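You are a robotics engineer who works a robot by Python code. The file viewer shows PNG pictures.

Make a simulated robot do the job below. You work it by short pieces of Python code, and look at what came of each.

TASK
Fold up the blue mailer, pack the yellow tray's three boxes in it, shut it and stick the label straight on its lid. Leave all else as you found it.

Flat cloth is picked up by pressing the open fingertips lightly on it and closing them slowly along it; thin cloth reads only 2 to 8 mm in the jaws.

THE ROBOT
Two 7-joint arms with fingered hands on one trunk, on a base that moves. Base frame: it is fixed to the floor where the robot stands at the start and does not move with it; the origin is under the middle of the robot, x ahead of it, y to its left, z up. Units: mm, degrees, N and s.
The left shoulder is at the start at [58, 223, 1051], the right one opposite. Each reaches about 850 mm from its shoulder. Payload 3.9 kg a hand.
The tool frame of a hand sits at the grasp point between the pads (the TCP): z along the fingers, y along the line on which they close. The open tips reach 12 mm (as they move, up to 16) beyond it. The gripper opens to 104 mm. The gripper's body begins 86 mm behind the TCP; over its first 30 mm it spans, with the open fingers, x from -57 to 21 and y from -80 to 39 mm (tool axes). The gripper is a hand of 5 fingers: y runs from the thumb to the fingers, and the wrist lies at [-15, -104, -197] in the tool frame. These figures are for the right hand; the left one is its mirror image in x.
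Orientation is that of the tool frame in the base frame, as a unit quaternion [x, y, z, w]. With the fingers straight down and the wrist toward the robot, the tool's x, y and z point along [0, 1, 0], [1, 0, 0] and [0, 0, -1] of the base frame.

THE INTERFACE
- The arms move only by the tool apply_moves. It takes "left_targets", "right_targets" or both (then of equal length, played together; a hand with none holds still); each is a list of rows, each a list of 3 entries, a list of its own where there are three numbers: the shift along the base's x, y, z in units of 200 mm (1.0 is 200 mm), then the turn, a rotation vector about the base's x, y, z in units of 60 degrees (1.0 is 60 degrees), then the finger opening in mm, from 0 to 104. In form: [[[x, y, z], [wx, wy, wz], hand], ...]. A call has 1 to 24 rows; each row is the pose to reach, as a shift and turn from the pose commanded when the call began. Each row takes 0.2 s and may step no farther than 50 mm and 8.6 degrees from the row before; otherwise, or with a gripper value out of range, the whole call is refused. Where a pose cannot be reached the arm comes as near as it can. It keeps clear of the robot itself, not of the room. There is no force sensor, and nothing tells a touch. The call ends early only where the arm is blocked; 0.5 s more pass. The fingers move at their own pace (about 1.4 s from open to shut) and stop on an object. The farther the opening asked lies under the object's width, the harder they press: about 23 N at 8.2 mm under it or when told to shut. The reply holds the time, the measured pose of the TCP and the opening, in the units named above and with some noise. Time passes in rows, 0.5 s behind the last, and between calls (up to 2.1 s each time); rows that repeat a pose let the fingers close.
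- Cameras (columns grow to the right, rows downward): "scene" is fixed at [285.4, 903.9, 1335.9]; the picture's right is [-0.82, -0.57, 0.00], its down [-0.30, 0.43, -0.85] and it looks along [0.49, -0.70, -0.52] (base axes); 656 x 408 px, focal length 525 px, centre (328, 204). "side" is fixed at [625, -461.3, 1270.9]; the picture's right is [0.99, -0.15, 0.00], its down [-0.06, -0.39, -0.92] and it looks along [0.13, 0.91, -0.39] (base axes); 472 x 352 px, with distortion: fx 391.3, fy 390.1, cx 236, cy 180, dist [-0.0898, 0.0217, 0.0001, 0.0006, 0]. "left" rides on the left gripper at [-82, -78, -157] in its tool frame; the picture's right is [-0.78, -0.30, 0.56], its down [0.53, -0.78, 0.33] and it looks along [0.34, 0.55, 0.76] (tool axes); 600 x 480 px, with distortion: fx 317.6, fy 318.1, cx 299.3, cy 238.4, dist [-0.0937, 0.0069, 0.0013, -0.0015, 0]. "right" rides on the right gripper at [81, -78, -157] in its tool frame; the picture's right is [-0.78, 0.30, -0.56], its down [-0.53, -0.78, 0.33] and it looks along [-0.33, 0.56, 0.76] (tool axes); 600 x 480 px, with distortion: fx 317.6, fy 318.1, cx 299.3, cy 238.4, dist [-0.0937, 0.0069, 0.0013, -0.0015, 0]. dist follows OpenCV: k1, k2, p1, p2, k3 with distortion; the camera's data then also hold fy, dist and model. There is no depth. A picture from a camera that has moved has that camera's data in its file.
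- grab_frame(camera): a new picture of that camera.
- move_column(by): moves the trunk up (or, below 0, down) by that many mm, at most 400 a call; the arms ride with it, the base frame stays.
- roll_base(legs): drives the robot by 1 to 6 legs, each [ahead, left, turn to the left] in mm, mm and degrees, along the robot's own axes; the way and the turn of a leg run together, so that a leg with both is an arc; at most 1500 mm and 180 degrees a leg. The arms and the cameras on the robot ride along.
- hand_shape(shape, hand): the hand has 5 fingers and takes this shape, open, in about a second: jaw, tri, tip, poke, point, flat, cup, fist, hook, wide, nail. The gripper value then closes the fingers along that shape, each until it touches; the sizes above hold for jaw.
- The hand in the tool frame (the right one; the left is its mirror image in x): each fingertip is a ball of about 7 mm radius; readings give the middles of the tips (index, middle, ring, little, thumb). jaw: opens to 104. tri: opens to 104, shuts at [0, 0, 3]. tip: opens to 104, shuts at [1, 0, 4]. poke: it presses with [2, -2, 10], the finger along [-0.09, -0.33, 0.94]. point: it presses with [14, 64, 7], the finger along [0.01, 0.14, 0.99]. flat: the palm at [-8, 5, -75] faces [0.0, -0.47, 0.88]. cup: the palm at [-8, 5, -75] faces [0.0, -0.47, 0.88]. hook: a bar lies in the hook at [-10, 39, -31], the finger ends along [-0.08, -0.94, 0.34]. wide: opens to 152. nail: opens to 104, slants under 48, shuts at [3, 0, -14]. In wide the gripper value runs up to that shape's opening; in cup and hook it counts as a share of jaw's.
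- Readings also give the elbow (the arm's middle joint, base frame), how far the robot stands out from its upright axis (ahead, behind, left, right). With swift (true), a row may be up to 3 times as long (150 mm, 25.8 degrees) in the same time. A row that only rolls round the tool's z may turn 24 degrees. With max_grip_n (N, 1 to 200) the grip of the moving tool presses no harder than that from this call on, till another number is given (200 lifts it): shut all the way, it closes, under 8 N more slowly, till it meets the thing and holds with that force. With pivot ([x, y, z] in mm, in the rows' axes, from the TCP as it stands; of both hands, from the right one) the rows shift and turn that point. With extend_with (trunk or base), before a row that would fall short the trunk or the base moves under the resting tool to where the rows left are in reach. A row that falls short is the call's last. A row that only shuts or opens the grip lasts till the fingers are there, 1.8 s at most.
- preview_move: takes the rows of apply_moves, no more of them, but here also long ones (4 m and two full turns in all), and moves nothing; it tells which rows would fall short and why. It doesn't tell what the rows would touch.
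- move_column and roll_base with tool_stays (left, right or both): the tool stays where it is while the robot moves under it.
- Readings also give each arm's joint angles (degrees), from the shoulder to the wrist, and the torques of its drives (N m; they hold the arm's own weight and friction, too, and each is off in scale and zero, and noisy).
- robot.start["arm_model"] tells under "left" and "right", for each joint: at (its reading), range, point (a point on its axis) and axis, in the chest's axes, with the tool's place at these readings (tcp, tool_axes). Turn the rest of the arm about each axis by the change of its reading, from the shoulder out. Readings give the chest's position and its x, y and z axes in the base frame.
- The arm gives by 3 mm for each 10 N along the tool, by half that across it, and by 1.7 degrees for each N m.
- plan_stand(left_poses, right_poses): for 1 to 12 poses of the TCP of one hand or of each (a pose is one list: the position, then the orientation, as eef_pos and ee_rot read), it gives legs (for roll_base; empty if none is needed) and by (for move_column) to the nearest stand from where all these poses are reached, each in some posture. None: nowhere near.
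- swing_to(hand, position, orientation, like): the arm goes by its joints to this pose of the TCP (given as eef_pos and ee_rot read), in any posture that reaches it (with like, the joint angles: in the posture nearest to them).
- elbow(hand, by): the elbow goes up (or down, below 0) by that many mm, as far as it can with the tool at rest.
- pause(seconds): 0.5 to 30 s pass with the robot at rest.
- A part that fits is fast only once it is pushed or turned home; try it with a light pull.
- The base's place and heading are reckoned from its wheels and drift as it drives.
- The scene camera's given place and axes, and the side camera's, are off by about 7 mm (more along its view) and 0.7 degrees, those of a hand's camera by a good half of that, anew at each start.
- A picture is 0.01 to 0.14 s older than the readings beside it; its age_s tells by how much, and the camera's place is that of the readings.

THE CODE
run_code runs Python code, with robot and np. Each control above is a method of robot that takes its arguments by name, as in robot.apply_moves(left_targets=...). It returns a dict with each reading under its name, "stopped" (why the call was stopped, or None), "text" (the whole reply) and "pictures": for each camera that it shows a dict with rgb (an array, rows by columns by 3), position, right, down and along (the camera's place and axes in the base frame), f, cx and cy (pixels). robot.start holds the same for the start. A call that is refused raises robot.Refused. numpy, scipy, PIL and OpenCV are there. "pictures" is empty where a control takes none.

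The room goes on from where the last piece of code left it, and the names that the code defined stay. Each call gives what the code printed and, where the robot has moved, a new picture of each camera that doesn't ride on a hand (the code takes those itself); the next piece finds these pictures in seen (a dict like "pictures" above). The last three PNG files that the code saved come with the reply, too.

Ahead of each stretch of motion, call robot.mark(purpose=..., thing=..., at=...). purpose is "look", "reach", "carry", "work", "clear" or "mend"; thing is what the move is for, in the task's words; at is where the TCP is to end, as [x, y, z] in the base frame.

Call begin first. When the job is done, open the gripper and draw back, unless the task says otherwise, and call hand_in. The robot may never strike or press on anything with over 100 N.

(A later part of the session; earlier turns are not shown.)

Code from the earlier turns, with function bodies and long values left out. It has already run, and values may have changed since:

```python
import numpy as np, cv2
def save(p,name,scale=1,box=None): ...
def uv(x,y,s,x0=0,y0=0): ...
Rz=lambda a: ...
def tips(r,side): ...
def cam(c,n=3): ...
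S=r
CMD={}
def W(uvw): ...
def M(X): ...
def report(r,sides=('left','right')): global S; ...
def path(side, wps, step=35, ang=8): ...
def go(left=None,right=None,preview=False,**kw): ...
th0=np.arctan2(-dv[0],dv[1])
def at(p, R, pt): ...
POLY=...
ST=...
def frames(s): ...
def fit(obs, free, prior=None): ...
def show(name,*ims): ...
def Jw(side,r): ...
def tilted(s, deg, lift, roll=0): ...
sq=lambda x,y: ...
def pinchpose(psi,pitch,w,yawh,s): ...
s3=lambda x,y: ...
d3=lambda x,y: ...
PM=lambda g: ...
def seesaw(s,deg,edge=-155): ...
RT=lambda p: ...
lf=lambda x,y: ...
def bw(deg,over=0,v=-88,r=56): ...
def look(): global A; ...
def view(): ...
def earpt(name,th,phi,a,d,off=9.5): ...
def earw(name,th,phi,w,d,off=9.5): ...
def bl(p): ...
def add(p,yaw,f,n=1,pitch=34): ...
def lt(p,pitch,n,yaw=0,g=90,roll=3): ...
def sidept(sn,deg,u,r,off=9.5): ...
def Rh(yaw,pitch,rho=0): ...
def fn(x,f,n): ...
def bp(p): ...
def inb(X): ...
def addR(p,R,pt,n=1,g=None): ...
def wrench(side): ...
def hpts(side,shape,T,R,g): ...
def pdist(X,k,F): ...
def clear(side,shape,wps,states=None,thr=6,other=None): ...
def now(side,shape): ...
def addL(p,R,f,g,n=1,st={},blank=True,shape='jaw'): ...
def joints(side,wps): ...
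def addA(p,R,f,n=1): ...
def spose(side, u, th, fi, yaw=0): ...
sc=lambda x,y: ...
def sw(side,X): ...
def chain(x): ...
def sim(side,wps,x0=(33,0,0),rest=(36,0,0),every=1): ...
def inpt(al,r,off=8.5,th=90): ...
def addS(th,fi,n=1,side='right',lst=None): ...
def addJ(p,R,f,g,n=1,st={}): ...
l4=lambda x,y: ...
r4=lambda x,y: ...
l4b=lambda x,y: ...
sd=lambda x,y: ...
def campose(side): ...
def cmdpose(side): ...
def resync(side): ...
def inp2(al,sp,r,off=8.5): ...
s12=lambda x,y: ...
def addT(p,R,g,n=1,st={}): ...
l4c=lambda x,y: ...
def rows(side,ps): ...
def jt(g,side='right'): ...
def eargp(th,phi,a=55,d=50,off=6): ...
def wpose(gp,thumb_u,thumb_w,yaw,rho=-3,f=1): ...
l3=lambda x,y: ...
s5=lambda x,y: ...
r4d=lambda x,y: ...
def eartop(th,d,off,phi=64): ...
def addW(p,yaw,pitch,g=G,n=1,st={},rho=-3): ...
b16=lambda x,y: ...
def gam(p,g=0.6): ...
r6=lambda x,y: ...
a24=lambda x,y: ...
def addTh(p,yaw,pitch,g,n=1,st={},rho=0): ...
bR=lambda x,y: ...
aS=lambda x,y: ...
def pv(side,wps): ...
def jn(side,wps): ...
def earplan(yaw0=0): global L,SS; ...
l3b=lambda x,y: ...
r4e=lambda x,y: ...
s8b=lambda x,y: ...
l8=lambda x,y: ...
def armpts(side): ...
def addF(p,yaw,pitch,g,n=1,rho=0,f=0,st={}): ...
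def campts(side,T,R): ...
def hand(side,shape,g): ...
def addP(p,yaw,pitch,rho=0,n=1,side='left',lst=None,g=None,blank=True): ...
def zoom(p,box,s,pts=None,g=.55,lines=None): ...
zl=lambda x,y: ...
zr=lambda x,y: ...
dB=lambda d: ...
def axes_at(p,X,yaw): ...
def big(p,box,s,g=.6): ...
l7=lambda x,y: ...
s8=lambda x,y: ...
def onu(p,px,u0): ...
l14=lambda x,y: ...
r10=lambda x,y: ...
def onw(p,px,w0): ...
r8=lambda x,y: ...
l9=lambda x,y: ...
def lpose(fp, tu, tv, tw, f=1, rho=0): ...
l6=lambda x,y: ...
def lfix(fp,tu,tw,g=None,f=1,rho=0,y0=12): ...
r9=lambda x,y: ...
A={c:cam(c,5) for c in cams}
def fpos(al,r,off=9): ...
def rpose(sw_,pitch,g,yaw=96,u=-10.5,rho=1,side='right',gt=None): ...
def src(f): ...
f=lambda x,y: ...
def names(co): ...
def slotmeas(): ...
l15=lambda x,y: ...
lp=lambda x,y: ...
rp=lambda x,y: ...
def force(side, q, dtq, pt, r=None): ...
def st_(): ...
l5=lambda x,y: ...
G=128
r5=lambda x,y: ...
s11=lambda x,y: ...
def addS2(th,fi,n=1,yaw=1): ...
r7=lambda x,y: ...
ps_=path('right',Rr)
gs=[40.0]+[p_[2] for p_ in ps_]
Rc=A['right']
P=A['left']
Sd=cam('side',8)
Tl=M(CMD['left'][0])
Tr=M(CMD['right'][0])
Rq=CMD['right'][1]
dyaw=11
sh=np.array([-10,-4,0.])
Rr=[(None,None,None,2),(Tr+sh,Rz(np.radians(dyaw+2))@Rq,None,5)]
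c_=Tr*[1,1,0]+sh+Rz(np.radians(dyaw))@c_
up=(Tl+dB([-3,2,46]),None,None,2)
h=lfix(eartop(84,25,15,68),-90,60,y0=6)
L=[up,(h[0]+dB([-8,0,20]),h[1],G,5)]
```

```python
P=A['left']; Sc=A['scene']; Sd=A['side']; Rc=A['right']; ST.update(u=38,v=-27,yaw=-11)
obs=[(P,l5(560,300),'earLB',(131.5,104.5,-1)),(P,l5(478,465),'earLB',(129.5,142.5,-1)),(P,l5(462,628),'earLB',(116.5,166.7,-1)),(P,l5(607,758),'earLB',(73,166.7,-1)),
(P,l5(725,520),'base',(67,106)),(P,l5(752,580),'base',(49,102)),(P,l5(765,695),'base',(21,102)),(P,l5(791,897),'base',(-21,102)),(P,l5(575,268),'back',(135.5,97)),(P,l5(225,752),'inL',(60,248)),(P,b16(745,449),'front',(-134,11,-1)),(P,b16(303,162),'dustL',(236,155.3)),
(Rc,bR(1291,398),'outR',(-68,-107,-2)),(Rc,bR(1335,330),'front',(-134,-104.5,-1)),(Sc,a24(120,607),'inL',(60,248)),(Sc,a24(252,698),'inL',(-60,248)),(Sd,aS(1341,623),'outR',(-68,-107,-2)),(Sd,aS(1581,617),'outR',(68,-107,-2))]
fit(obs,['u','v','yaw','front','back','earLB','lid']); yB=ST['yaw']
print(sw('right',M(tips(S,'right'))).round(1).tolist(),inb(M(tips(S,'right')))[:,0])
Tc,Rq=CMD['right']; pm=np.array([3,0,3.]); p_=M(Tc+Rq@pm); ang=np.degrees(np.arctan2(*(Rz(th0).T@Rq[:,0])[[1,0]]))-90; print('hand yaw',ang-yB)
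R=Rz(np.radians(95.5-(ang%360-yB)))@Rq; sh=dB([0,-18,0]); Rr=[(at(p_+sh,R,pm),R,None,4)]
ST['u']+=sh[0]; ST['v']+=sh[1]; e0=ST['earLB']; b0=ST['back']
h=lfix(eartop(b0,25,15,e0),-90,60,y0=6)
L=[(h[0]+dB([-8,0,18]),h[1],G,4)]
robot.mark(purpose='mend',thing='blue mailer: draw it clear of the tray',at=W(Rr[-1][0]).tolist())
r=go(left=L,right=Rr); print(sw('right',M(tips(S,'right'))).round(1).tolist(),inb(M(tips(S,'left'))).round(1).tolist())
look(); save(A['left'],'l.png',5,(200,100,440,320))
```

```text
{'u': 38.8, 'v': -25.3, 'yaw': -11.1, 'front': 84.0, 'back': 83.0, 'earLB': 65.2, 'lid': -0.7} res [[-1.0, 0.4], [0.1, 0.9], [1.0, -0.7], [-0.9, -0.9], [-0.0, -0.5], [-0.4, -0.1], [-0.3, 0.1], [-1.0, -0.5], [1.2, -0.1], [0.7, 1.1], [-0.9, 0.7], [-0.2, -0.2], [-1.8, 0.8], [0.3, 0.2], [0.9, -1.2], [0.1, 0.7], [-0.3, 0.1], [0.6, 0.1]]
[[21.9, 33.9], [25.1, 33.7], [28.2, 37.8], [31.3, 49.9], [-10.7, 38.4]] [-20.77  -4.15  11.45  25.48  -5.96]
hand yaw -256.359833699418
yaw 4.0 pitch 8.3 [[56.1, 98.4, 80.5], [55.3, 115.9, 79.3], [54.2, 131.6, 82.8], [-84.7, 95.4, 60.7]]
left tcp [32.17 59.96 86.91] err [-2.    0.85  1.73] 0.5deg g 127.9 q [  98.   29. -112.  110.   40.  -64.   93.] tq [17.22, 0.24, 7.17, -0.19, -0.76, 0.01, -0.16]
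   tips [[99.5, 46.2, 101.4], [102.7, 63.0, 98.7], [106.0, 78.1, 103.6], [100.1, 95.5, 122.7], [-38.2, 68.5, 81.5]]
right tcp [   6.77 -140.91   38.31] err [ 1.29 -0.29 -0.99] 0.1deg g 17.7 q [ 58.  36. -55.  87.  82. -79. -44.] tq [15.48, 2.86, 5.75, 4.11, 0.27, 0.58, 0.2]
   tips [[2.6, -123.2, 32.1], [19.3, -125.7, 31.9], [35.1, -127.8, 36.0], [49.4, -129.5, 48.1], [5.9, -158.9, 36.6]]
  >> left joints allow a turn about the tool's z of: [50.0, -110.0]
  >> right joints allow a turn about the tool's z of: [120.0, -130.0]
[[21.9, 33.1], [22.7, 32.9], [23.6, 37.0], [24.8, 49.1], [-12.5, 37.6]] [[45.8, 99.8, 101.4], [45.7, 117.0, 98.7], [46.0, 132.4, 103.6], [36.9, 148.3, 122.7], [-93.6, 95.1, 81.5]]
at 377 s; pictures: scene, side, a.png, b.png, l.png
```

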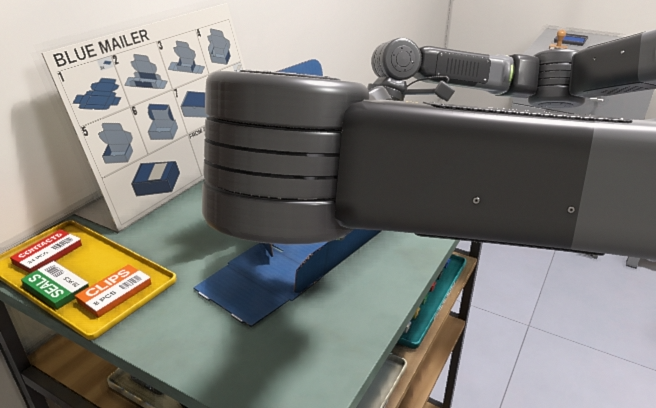

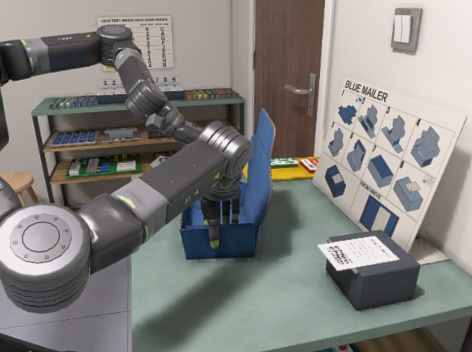

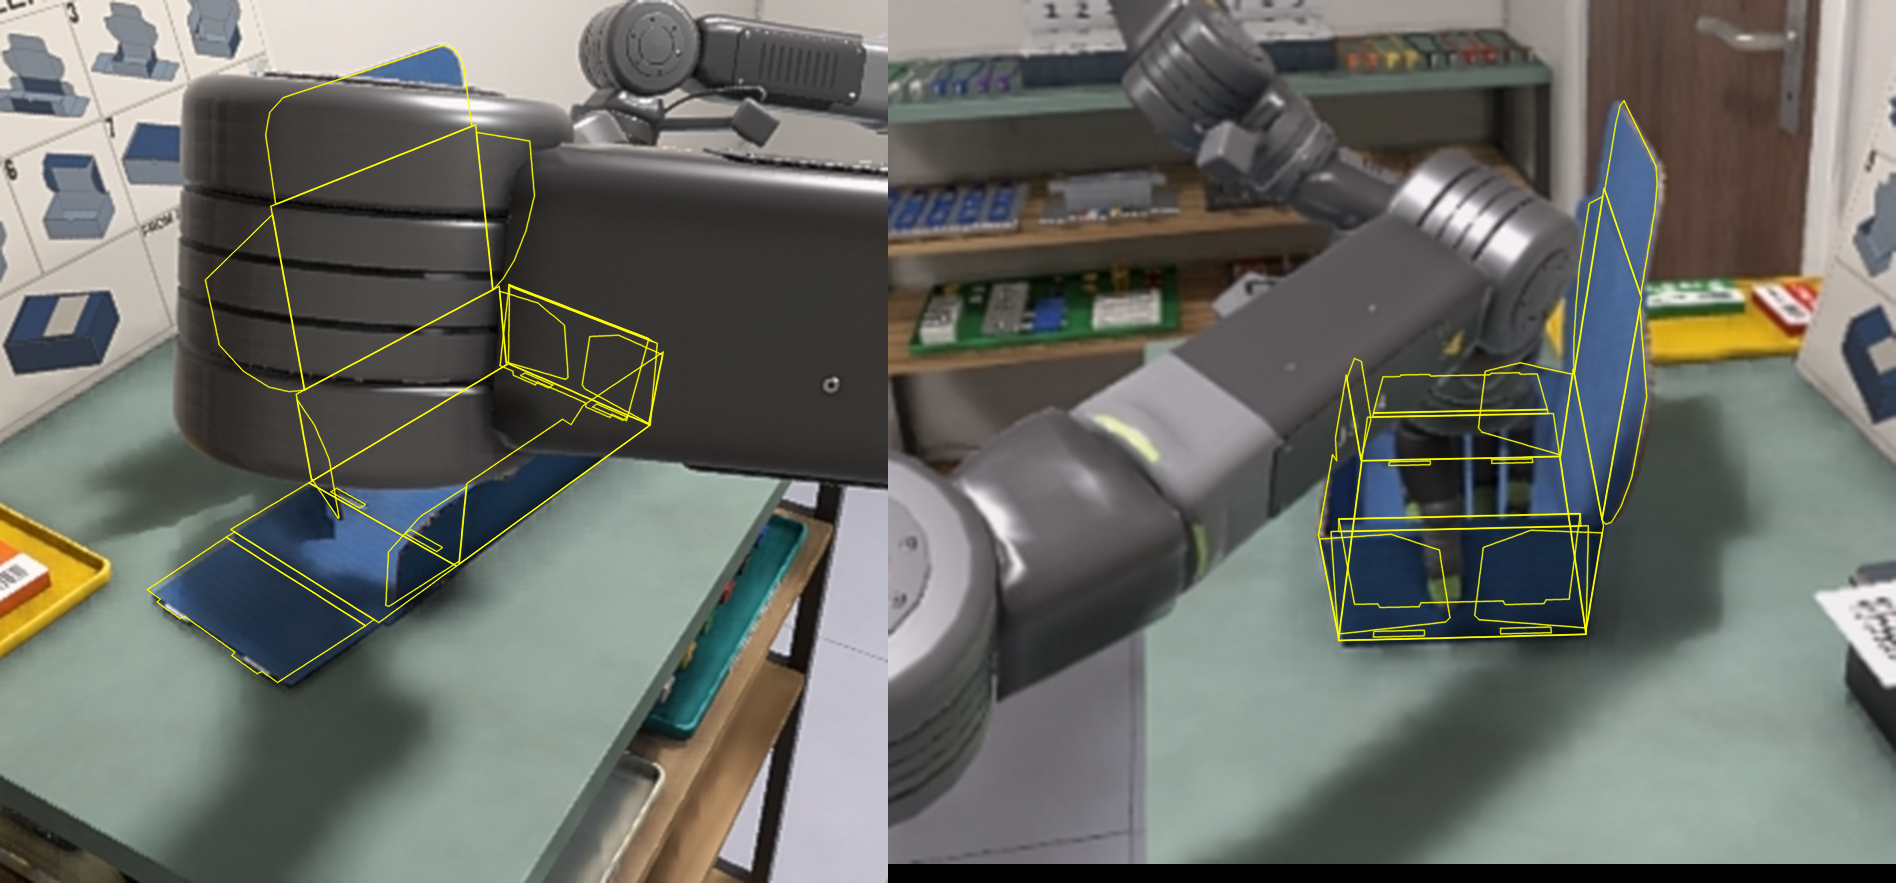

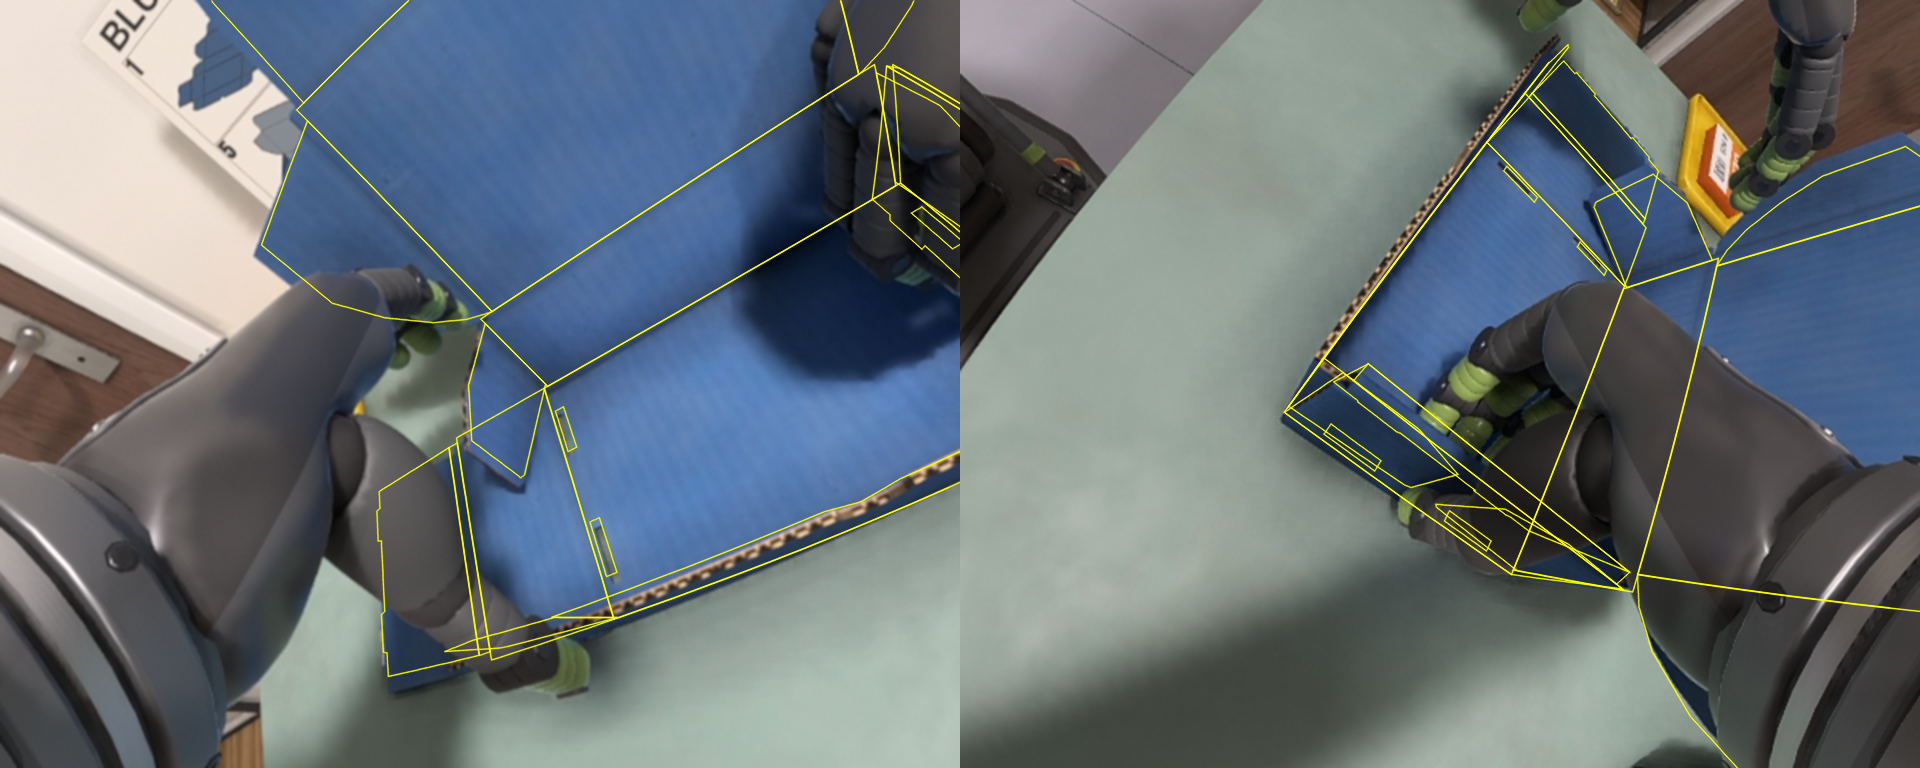

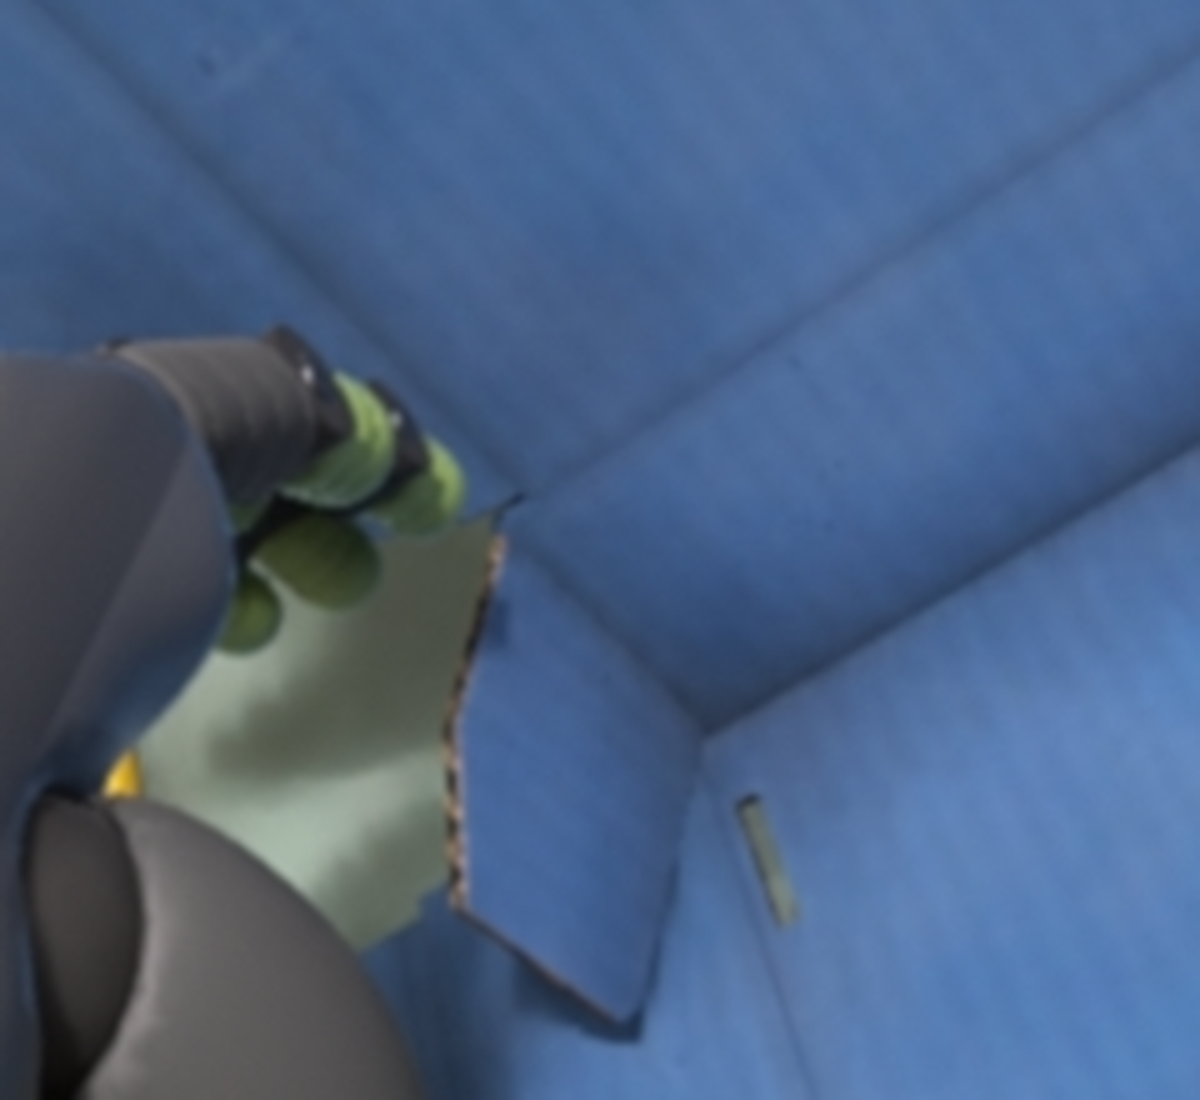

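```python
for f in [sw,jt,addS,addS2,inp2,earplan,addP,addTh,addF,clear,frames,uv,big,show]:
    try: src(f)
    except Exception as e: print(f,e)
import inspect
print(POLY)
look(); save(A['left'],'l.png',5,(200,100,440,320))
report(S)
```

```text
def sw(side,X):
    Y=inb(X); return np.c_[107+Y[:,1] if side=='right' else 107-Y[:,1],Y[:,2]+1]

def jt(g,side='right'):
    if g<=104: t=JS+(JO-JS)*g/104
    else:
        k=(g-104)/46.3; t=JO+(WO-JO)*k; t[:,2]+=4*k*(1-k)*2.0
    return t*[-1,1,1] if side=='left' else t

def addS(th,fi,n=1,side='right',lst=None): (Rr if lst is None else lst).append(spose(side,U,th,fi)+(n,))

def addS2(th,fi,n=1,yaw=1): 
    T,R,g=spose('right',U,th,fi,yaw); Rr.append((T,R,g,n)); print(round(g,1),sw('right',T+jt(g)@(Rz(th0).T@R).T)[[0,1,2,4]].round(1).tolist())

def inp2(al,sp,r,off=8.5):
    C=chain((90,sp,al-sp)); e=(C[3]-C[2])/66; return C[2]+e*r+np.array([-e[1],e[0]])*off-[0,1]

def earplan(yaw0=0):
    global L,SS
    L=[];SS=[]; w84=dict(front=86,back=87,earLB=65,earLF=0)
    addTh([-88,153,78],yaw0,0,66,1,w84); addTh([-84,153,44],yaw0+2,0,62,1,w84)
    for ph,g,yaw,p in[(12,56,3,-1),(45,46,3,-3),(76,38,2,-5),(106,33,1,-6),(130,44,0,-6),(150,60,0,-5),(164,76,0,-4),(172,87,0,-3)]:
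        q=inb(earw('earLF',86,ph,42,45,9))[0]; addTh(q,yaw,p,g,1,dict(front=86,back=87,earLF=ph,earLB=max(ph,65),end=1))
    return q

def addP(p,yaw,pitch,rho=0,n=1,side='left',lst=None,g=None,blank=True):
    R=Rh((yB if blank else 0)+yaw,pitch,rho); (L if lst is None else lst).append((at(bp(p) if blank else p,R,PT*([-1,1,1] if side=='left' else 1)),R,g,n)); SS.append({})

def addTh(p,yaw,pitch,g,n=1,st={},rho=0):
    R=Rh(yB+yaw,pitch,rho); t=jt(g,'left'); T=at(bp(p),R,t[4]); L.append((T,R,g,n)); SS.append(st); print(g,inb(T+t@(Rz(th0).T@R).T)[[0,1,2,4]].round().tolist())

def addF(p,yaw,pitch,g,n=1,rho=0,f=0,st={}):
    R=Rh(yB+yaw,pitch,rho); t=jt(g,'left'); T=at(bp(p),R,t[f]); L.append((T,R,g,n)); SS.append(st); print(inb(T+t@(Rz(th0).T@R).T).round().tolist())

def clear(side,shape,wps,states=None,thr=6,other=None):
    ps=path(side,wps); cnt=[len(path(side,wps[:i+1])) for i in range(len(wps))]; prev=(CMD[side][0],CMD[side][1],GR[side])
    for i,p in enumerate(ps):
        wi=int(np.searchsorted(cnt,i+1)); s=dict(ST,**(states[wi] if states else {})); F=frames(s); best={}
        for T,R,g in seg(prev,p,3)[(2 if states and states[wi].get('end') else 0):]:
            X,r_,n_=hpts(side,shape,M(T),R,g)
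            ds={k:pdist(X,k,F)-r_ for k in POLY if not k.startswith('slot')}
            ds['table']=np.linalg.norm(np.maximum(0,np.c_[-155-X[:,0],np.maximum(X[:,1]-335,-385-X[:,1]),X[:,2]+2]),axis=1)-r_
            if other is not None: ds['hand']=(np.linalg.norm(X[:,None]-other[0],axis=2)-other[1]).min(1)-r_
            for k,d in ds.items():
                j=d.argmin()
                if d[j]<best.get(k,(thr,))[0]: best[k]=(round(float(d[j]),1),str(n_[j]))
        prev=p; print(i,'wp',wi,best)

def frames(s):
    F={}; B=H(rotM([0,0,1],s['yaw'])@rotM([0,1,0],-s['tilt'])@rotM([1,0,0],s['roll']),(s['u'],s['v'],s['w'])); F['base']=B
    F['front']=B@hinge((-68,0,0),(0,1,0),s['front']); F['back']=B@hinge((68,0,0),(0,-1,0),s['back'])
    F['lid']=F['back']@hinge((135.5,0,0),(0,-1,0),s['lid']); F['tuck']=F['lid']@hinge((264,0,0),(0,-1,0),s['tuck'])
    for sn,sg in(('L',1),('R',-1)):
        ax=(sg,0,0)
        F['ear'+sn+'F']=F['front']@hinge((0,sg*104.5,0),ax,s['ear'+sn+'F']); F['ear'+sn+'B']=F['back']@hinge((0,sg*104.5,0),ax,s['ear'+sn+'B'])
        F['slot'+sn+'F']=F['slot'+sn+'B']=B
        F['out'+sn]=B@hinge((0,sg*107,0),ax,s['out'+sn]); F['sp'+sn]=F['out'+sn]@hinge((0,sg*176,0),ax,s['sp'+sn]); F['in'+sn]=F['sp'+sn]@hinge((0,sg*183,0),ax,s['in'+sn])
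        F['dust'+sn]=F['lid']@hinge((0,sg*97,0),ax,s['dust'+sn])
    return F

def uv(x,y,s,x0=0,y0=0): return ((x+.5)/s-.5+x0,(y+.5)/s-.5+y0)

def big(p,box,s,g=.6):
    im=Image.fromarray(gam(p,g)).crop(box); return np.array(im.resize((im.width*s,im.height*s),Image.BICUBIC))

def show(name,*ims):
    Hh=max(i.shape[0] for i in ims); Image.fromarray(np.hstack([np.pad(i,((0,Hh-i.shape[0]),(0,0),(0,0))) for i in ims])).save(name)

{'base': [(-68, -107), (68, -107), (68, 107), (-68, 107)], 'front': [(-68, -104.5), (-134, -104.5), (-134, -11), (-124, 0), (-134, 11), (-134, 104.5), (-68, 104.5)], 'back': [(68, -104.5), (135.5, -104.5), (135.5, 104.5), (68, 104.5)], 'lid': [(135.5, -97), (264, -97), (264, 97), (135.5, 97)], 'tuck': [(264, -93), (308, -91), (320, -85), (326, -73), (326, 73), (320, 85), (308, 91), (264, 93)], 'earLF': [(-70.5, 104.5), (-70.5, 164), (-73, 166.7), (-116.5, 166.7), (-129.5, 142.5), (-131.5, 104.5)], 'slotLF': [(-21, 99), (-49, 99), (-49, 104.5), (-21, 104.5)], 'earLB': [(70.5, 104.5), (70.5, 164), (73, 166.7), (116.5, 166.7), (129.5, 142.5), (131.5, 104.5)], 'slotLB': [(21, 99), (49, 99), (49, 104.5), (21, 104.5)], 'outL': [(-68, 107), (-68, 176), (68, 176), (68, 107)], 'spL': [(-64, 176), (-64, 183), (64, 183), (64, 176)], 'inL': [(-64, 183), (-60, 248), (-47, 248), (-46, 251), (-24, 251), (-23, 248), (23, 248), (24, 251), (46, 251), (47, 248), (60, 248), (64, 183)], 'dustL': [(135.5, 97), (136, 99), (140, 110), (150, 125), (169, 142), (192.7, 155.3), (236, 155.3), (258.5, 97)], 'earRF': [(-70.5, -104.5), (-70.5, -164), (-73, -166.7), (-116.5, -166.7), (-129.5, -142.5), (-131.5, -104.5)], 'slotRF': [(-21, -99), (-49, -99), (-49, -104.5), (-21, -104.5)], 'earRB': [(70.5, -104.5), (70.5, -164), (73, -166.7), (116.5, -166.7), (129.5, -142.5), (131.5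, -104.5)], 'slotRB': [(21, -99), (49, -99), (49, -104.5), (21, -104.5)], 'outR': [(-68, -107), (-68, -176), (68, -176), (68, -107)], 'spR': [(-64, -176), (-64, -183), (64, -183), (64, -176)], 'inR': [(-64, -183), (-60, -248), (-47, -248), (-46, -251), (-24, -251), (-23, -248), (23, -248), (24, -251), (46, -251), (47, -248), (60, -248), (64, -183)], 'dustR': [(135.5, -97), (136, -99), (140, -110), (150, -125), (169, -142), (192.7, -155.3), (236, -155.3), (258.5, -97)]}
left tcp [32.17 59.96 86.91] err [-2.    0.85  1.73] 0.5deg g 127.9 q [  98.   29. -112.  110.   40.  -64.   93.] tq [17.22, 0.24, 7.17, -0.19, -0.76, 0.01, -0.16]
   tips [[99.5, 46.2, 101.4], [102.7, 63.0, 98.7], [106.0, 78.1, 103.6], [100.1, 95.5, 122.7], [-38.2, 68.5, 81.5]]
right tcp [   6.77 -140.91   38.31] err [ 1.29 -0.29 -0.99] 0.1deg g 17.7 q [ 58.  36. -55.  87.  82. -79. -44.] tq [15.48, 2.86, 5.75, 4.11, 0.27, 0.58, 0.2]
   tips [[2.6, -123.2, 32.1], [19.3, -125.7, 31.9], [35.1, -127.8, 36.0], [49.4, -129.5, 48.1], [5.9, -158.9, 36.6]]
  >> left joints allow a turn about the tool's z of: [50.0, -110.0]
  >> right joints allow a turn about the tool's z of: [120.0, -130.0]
at 377 s; pictures: a.png, b.png, l.png
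```

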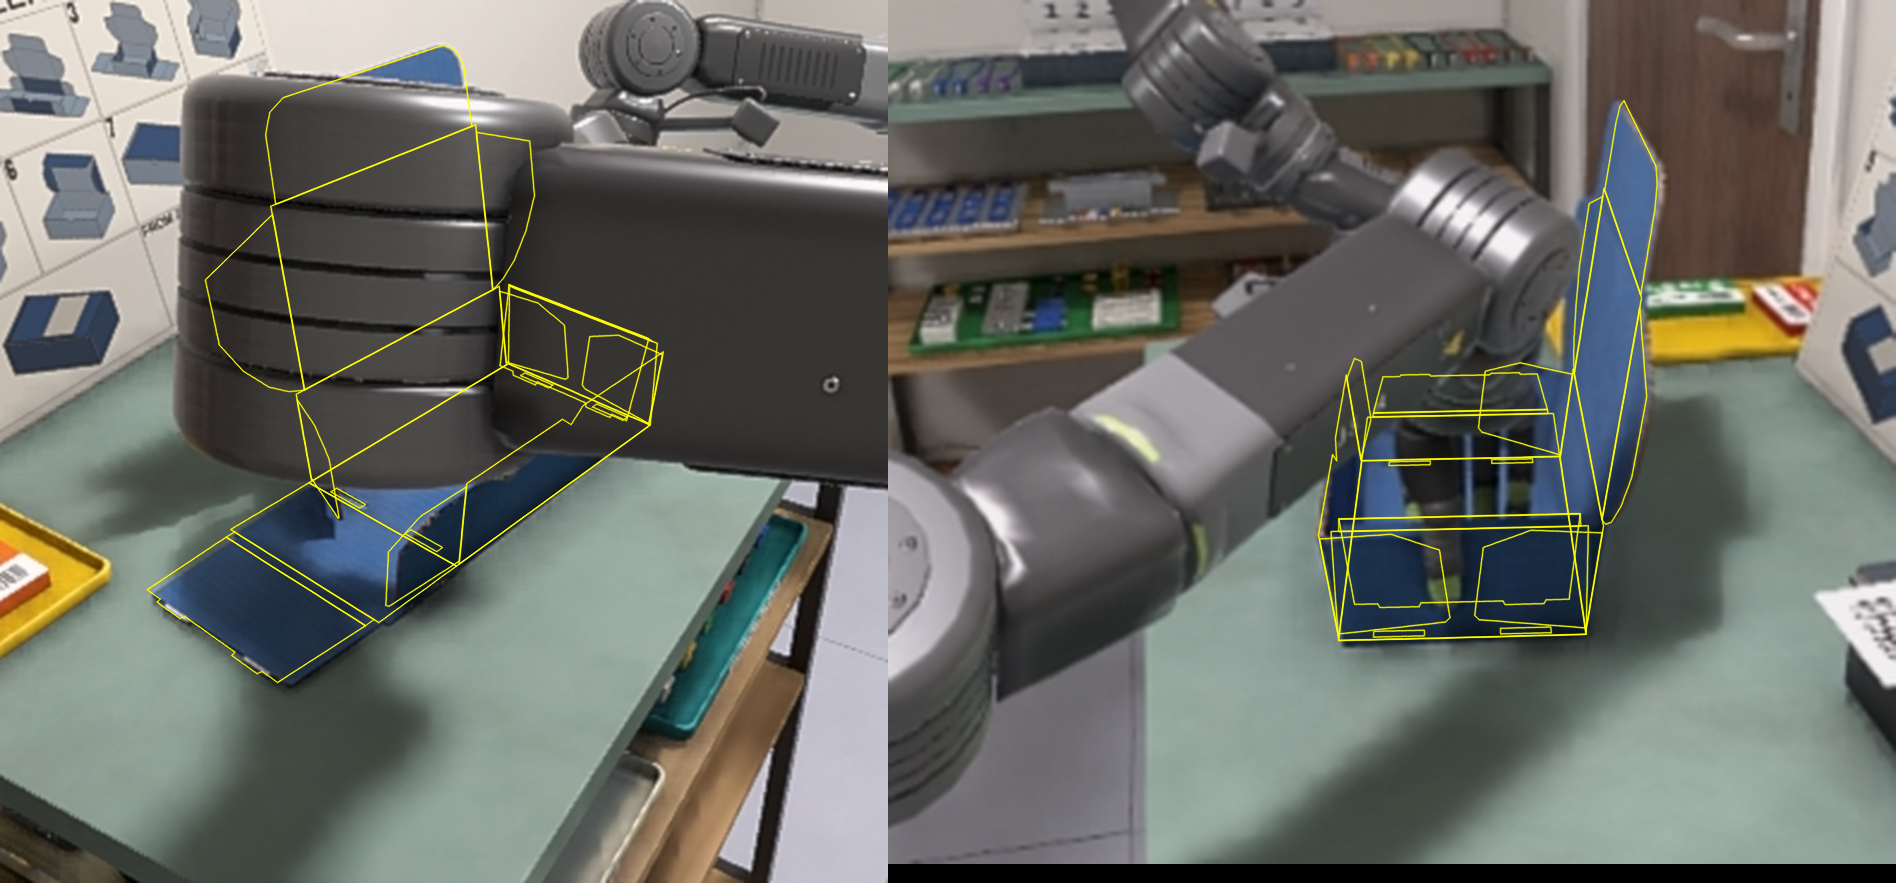

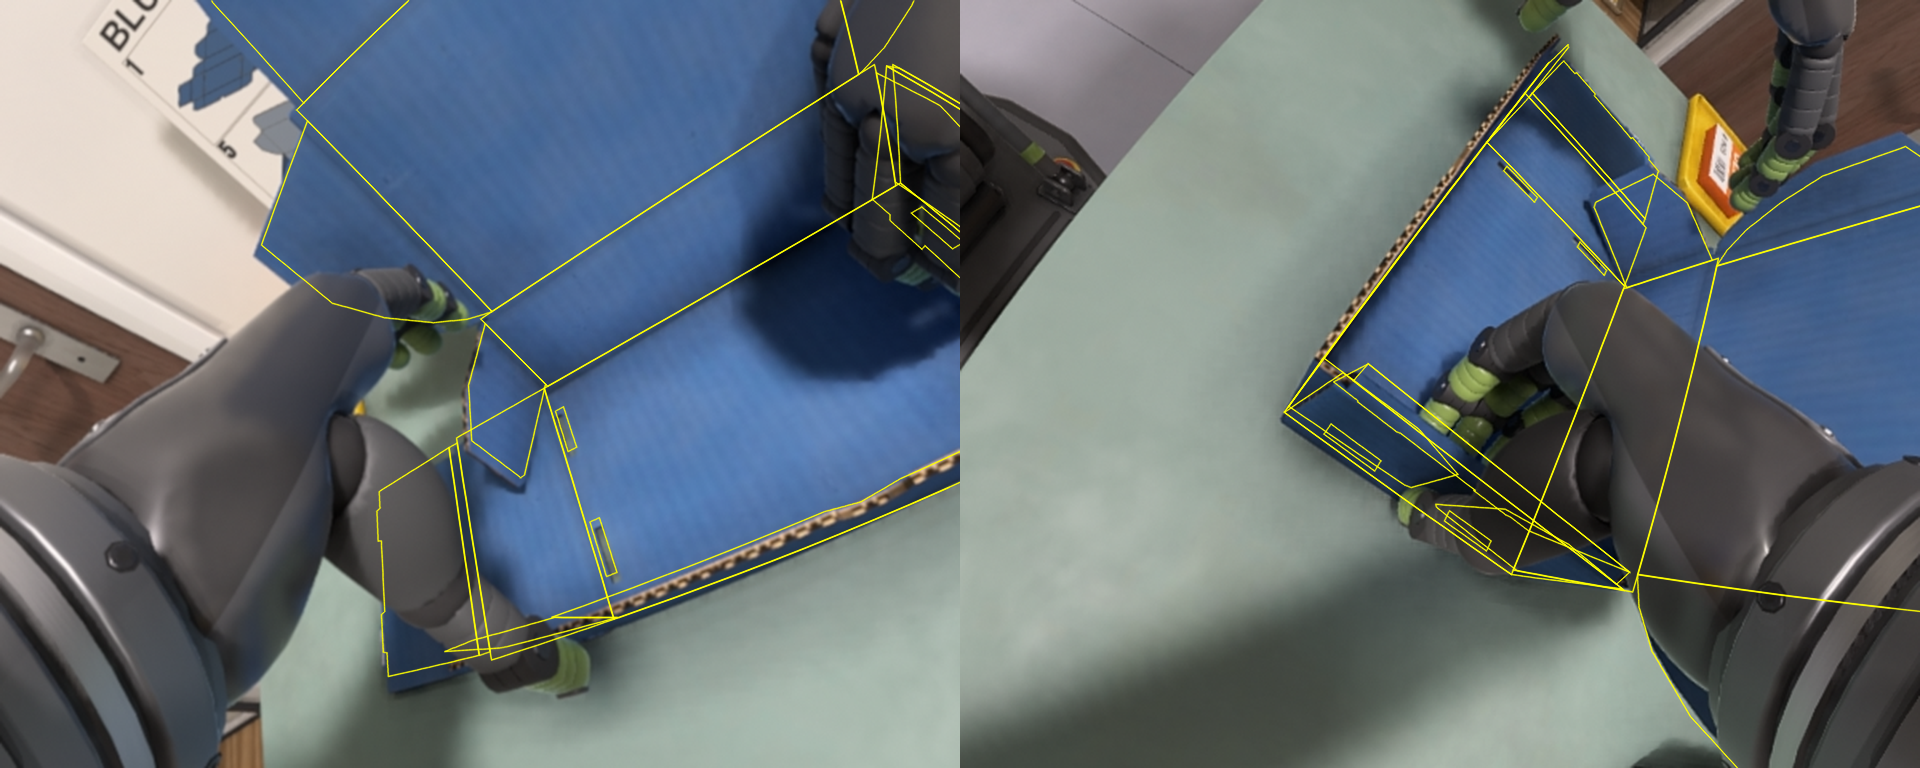

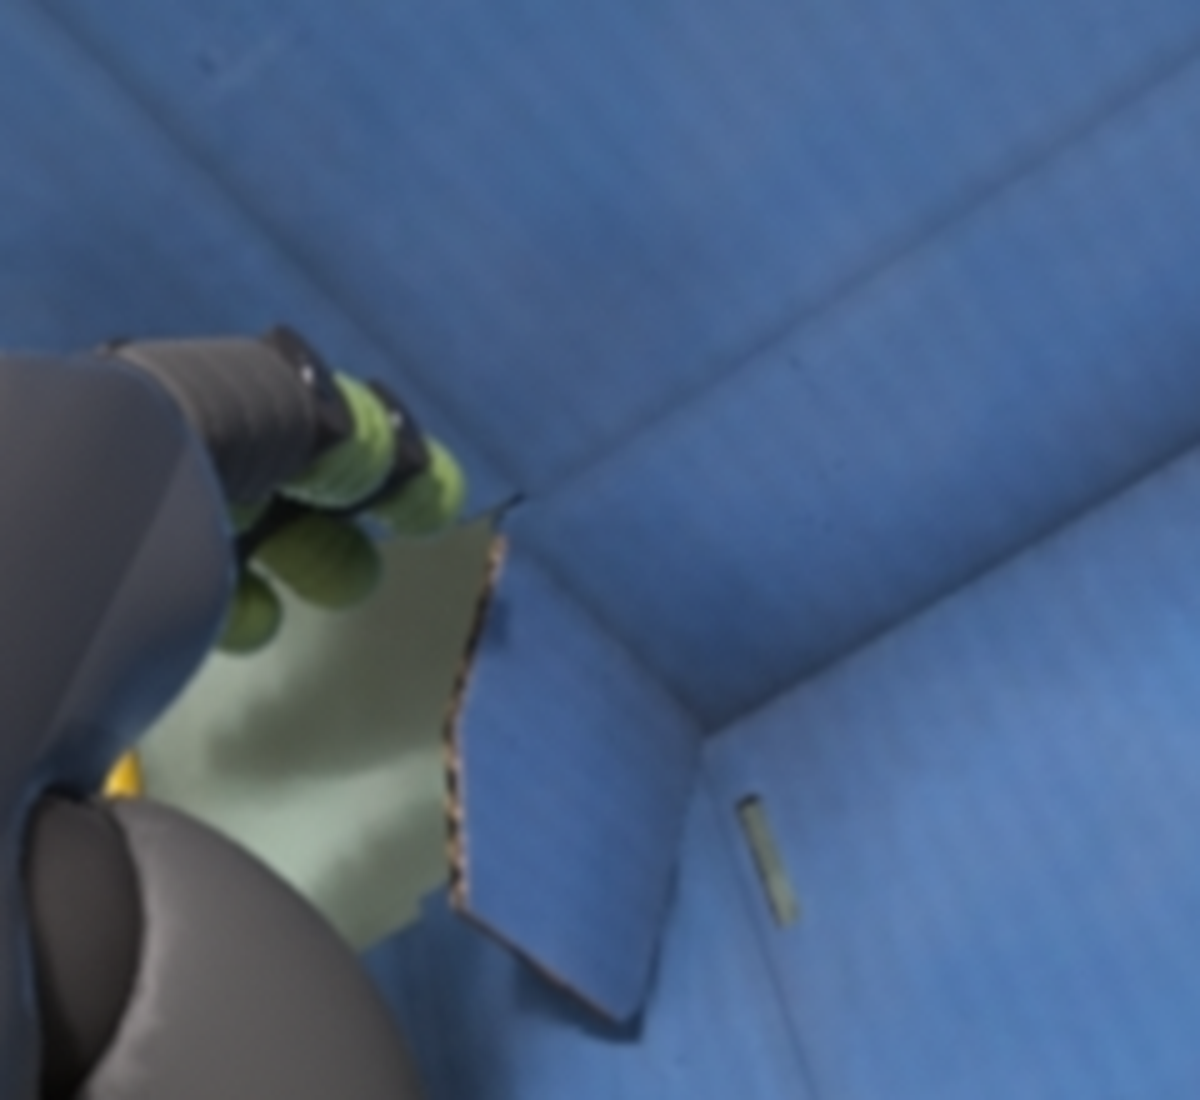

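```python
import linecache
P=A['left']; Sc=A['scene']; Sd=A['side']; Rc=A['right']
obs=[(P,l5(500,535),'earLB',(131.5,104.5,-1)),(P,l5(452,735),'earLB',(129.5,142.5,-1)),(P,l5(458,905),'earLB',(116.5,166.7,-1)),(P,l5(620,1022),'earLB',(73,166.7,-1)),
(P,l5(705,737),'base',(67,106)),(P,l5(750,798),'base',(49,102)),(P,l5(788,922),'base',(21,102)),(P,l5(522,497),'back',(135.5,97)),(P,b16(255,253),'dustL',(236,155.3)),(P,b16(394,692),'inL',(-60,248)),
(Rc,bR(1281,421),'outR',(-68,-107,-2)),(Rc,bR(1320,365),'front',(-134,-104.5,-1)),(Sc,a24(152,600),'inL',(60,248)),(Sc,a24(288,684),'inL',(-60,248)),(Sd,aS(1341,645),'outR',(-68,-107,-2)),(Sd,aS(1585,638),'outR',(68,-107,-2)),(Rc,bR(1557,38),'front',(-134,104.5,-1))]
fit(obs,['u','v','yaw','front','back','earLB','lid']); yB=ST['yaw']
print(sw('right',M(tips(S,'right'))).round(1).tolist(),inb(M(tips(S,'right')))[:,0],inb(M(tips(S,'left'))).round(1).tolist())
view(); show('c.png',zoom(Rc,(185,170,345,340),6,g=.5),zoom(Sd,(170,190,275,275),9,g=.5))
```

```text
{'u': 33.9, 'v': -42.7, 'yaw': -9.4, 'front': 83.9, 'back': 82.8, 'earLB': 63.2, 'lid': -1.3} res [[1.2, 0.2], [-0.1, -0.6], [0.6, 0.3], [-0.6, -0.5], [-0.3, 0.0], [-0.6, 0.5], [0.7, 1.0], [1.9, -0.1], [1.1, 0.5], [-1.7, -0.2], [0.4, 0.7], [1.4, -2.3], [0.5, -1.4], [0.9, 1.4], [-0.1, -0.3], [1.0, -1.2], [-10.9, 11.1]]
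[[22.5, 33.1], [22.8, 32.9], [23.3, 37.0], [24.0, 49.1], [-12.2, 37.6]] [-17.64  -0.72  15.18  29.55  -8.55] [[50.2, 98.5, 101.4], [50.5, 115.6, 98.7], [51.3, 131.0, 103.6], [42.6, 147.2, 122.7], [-89.3, 97.9, 81.5]]
at 377 s; pictures: a.png, b.png, c.png
```

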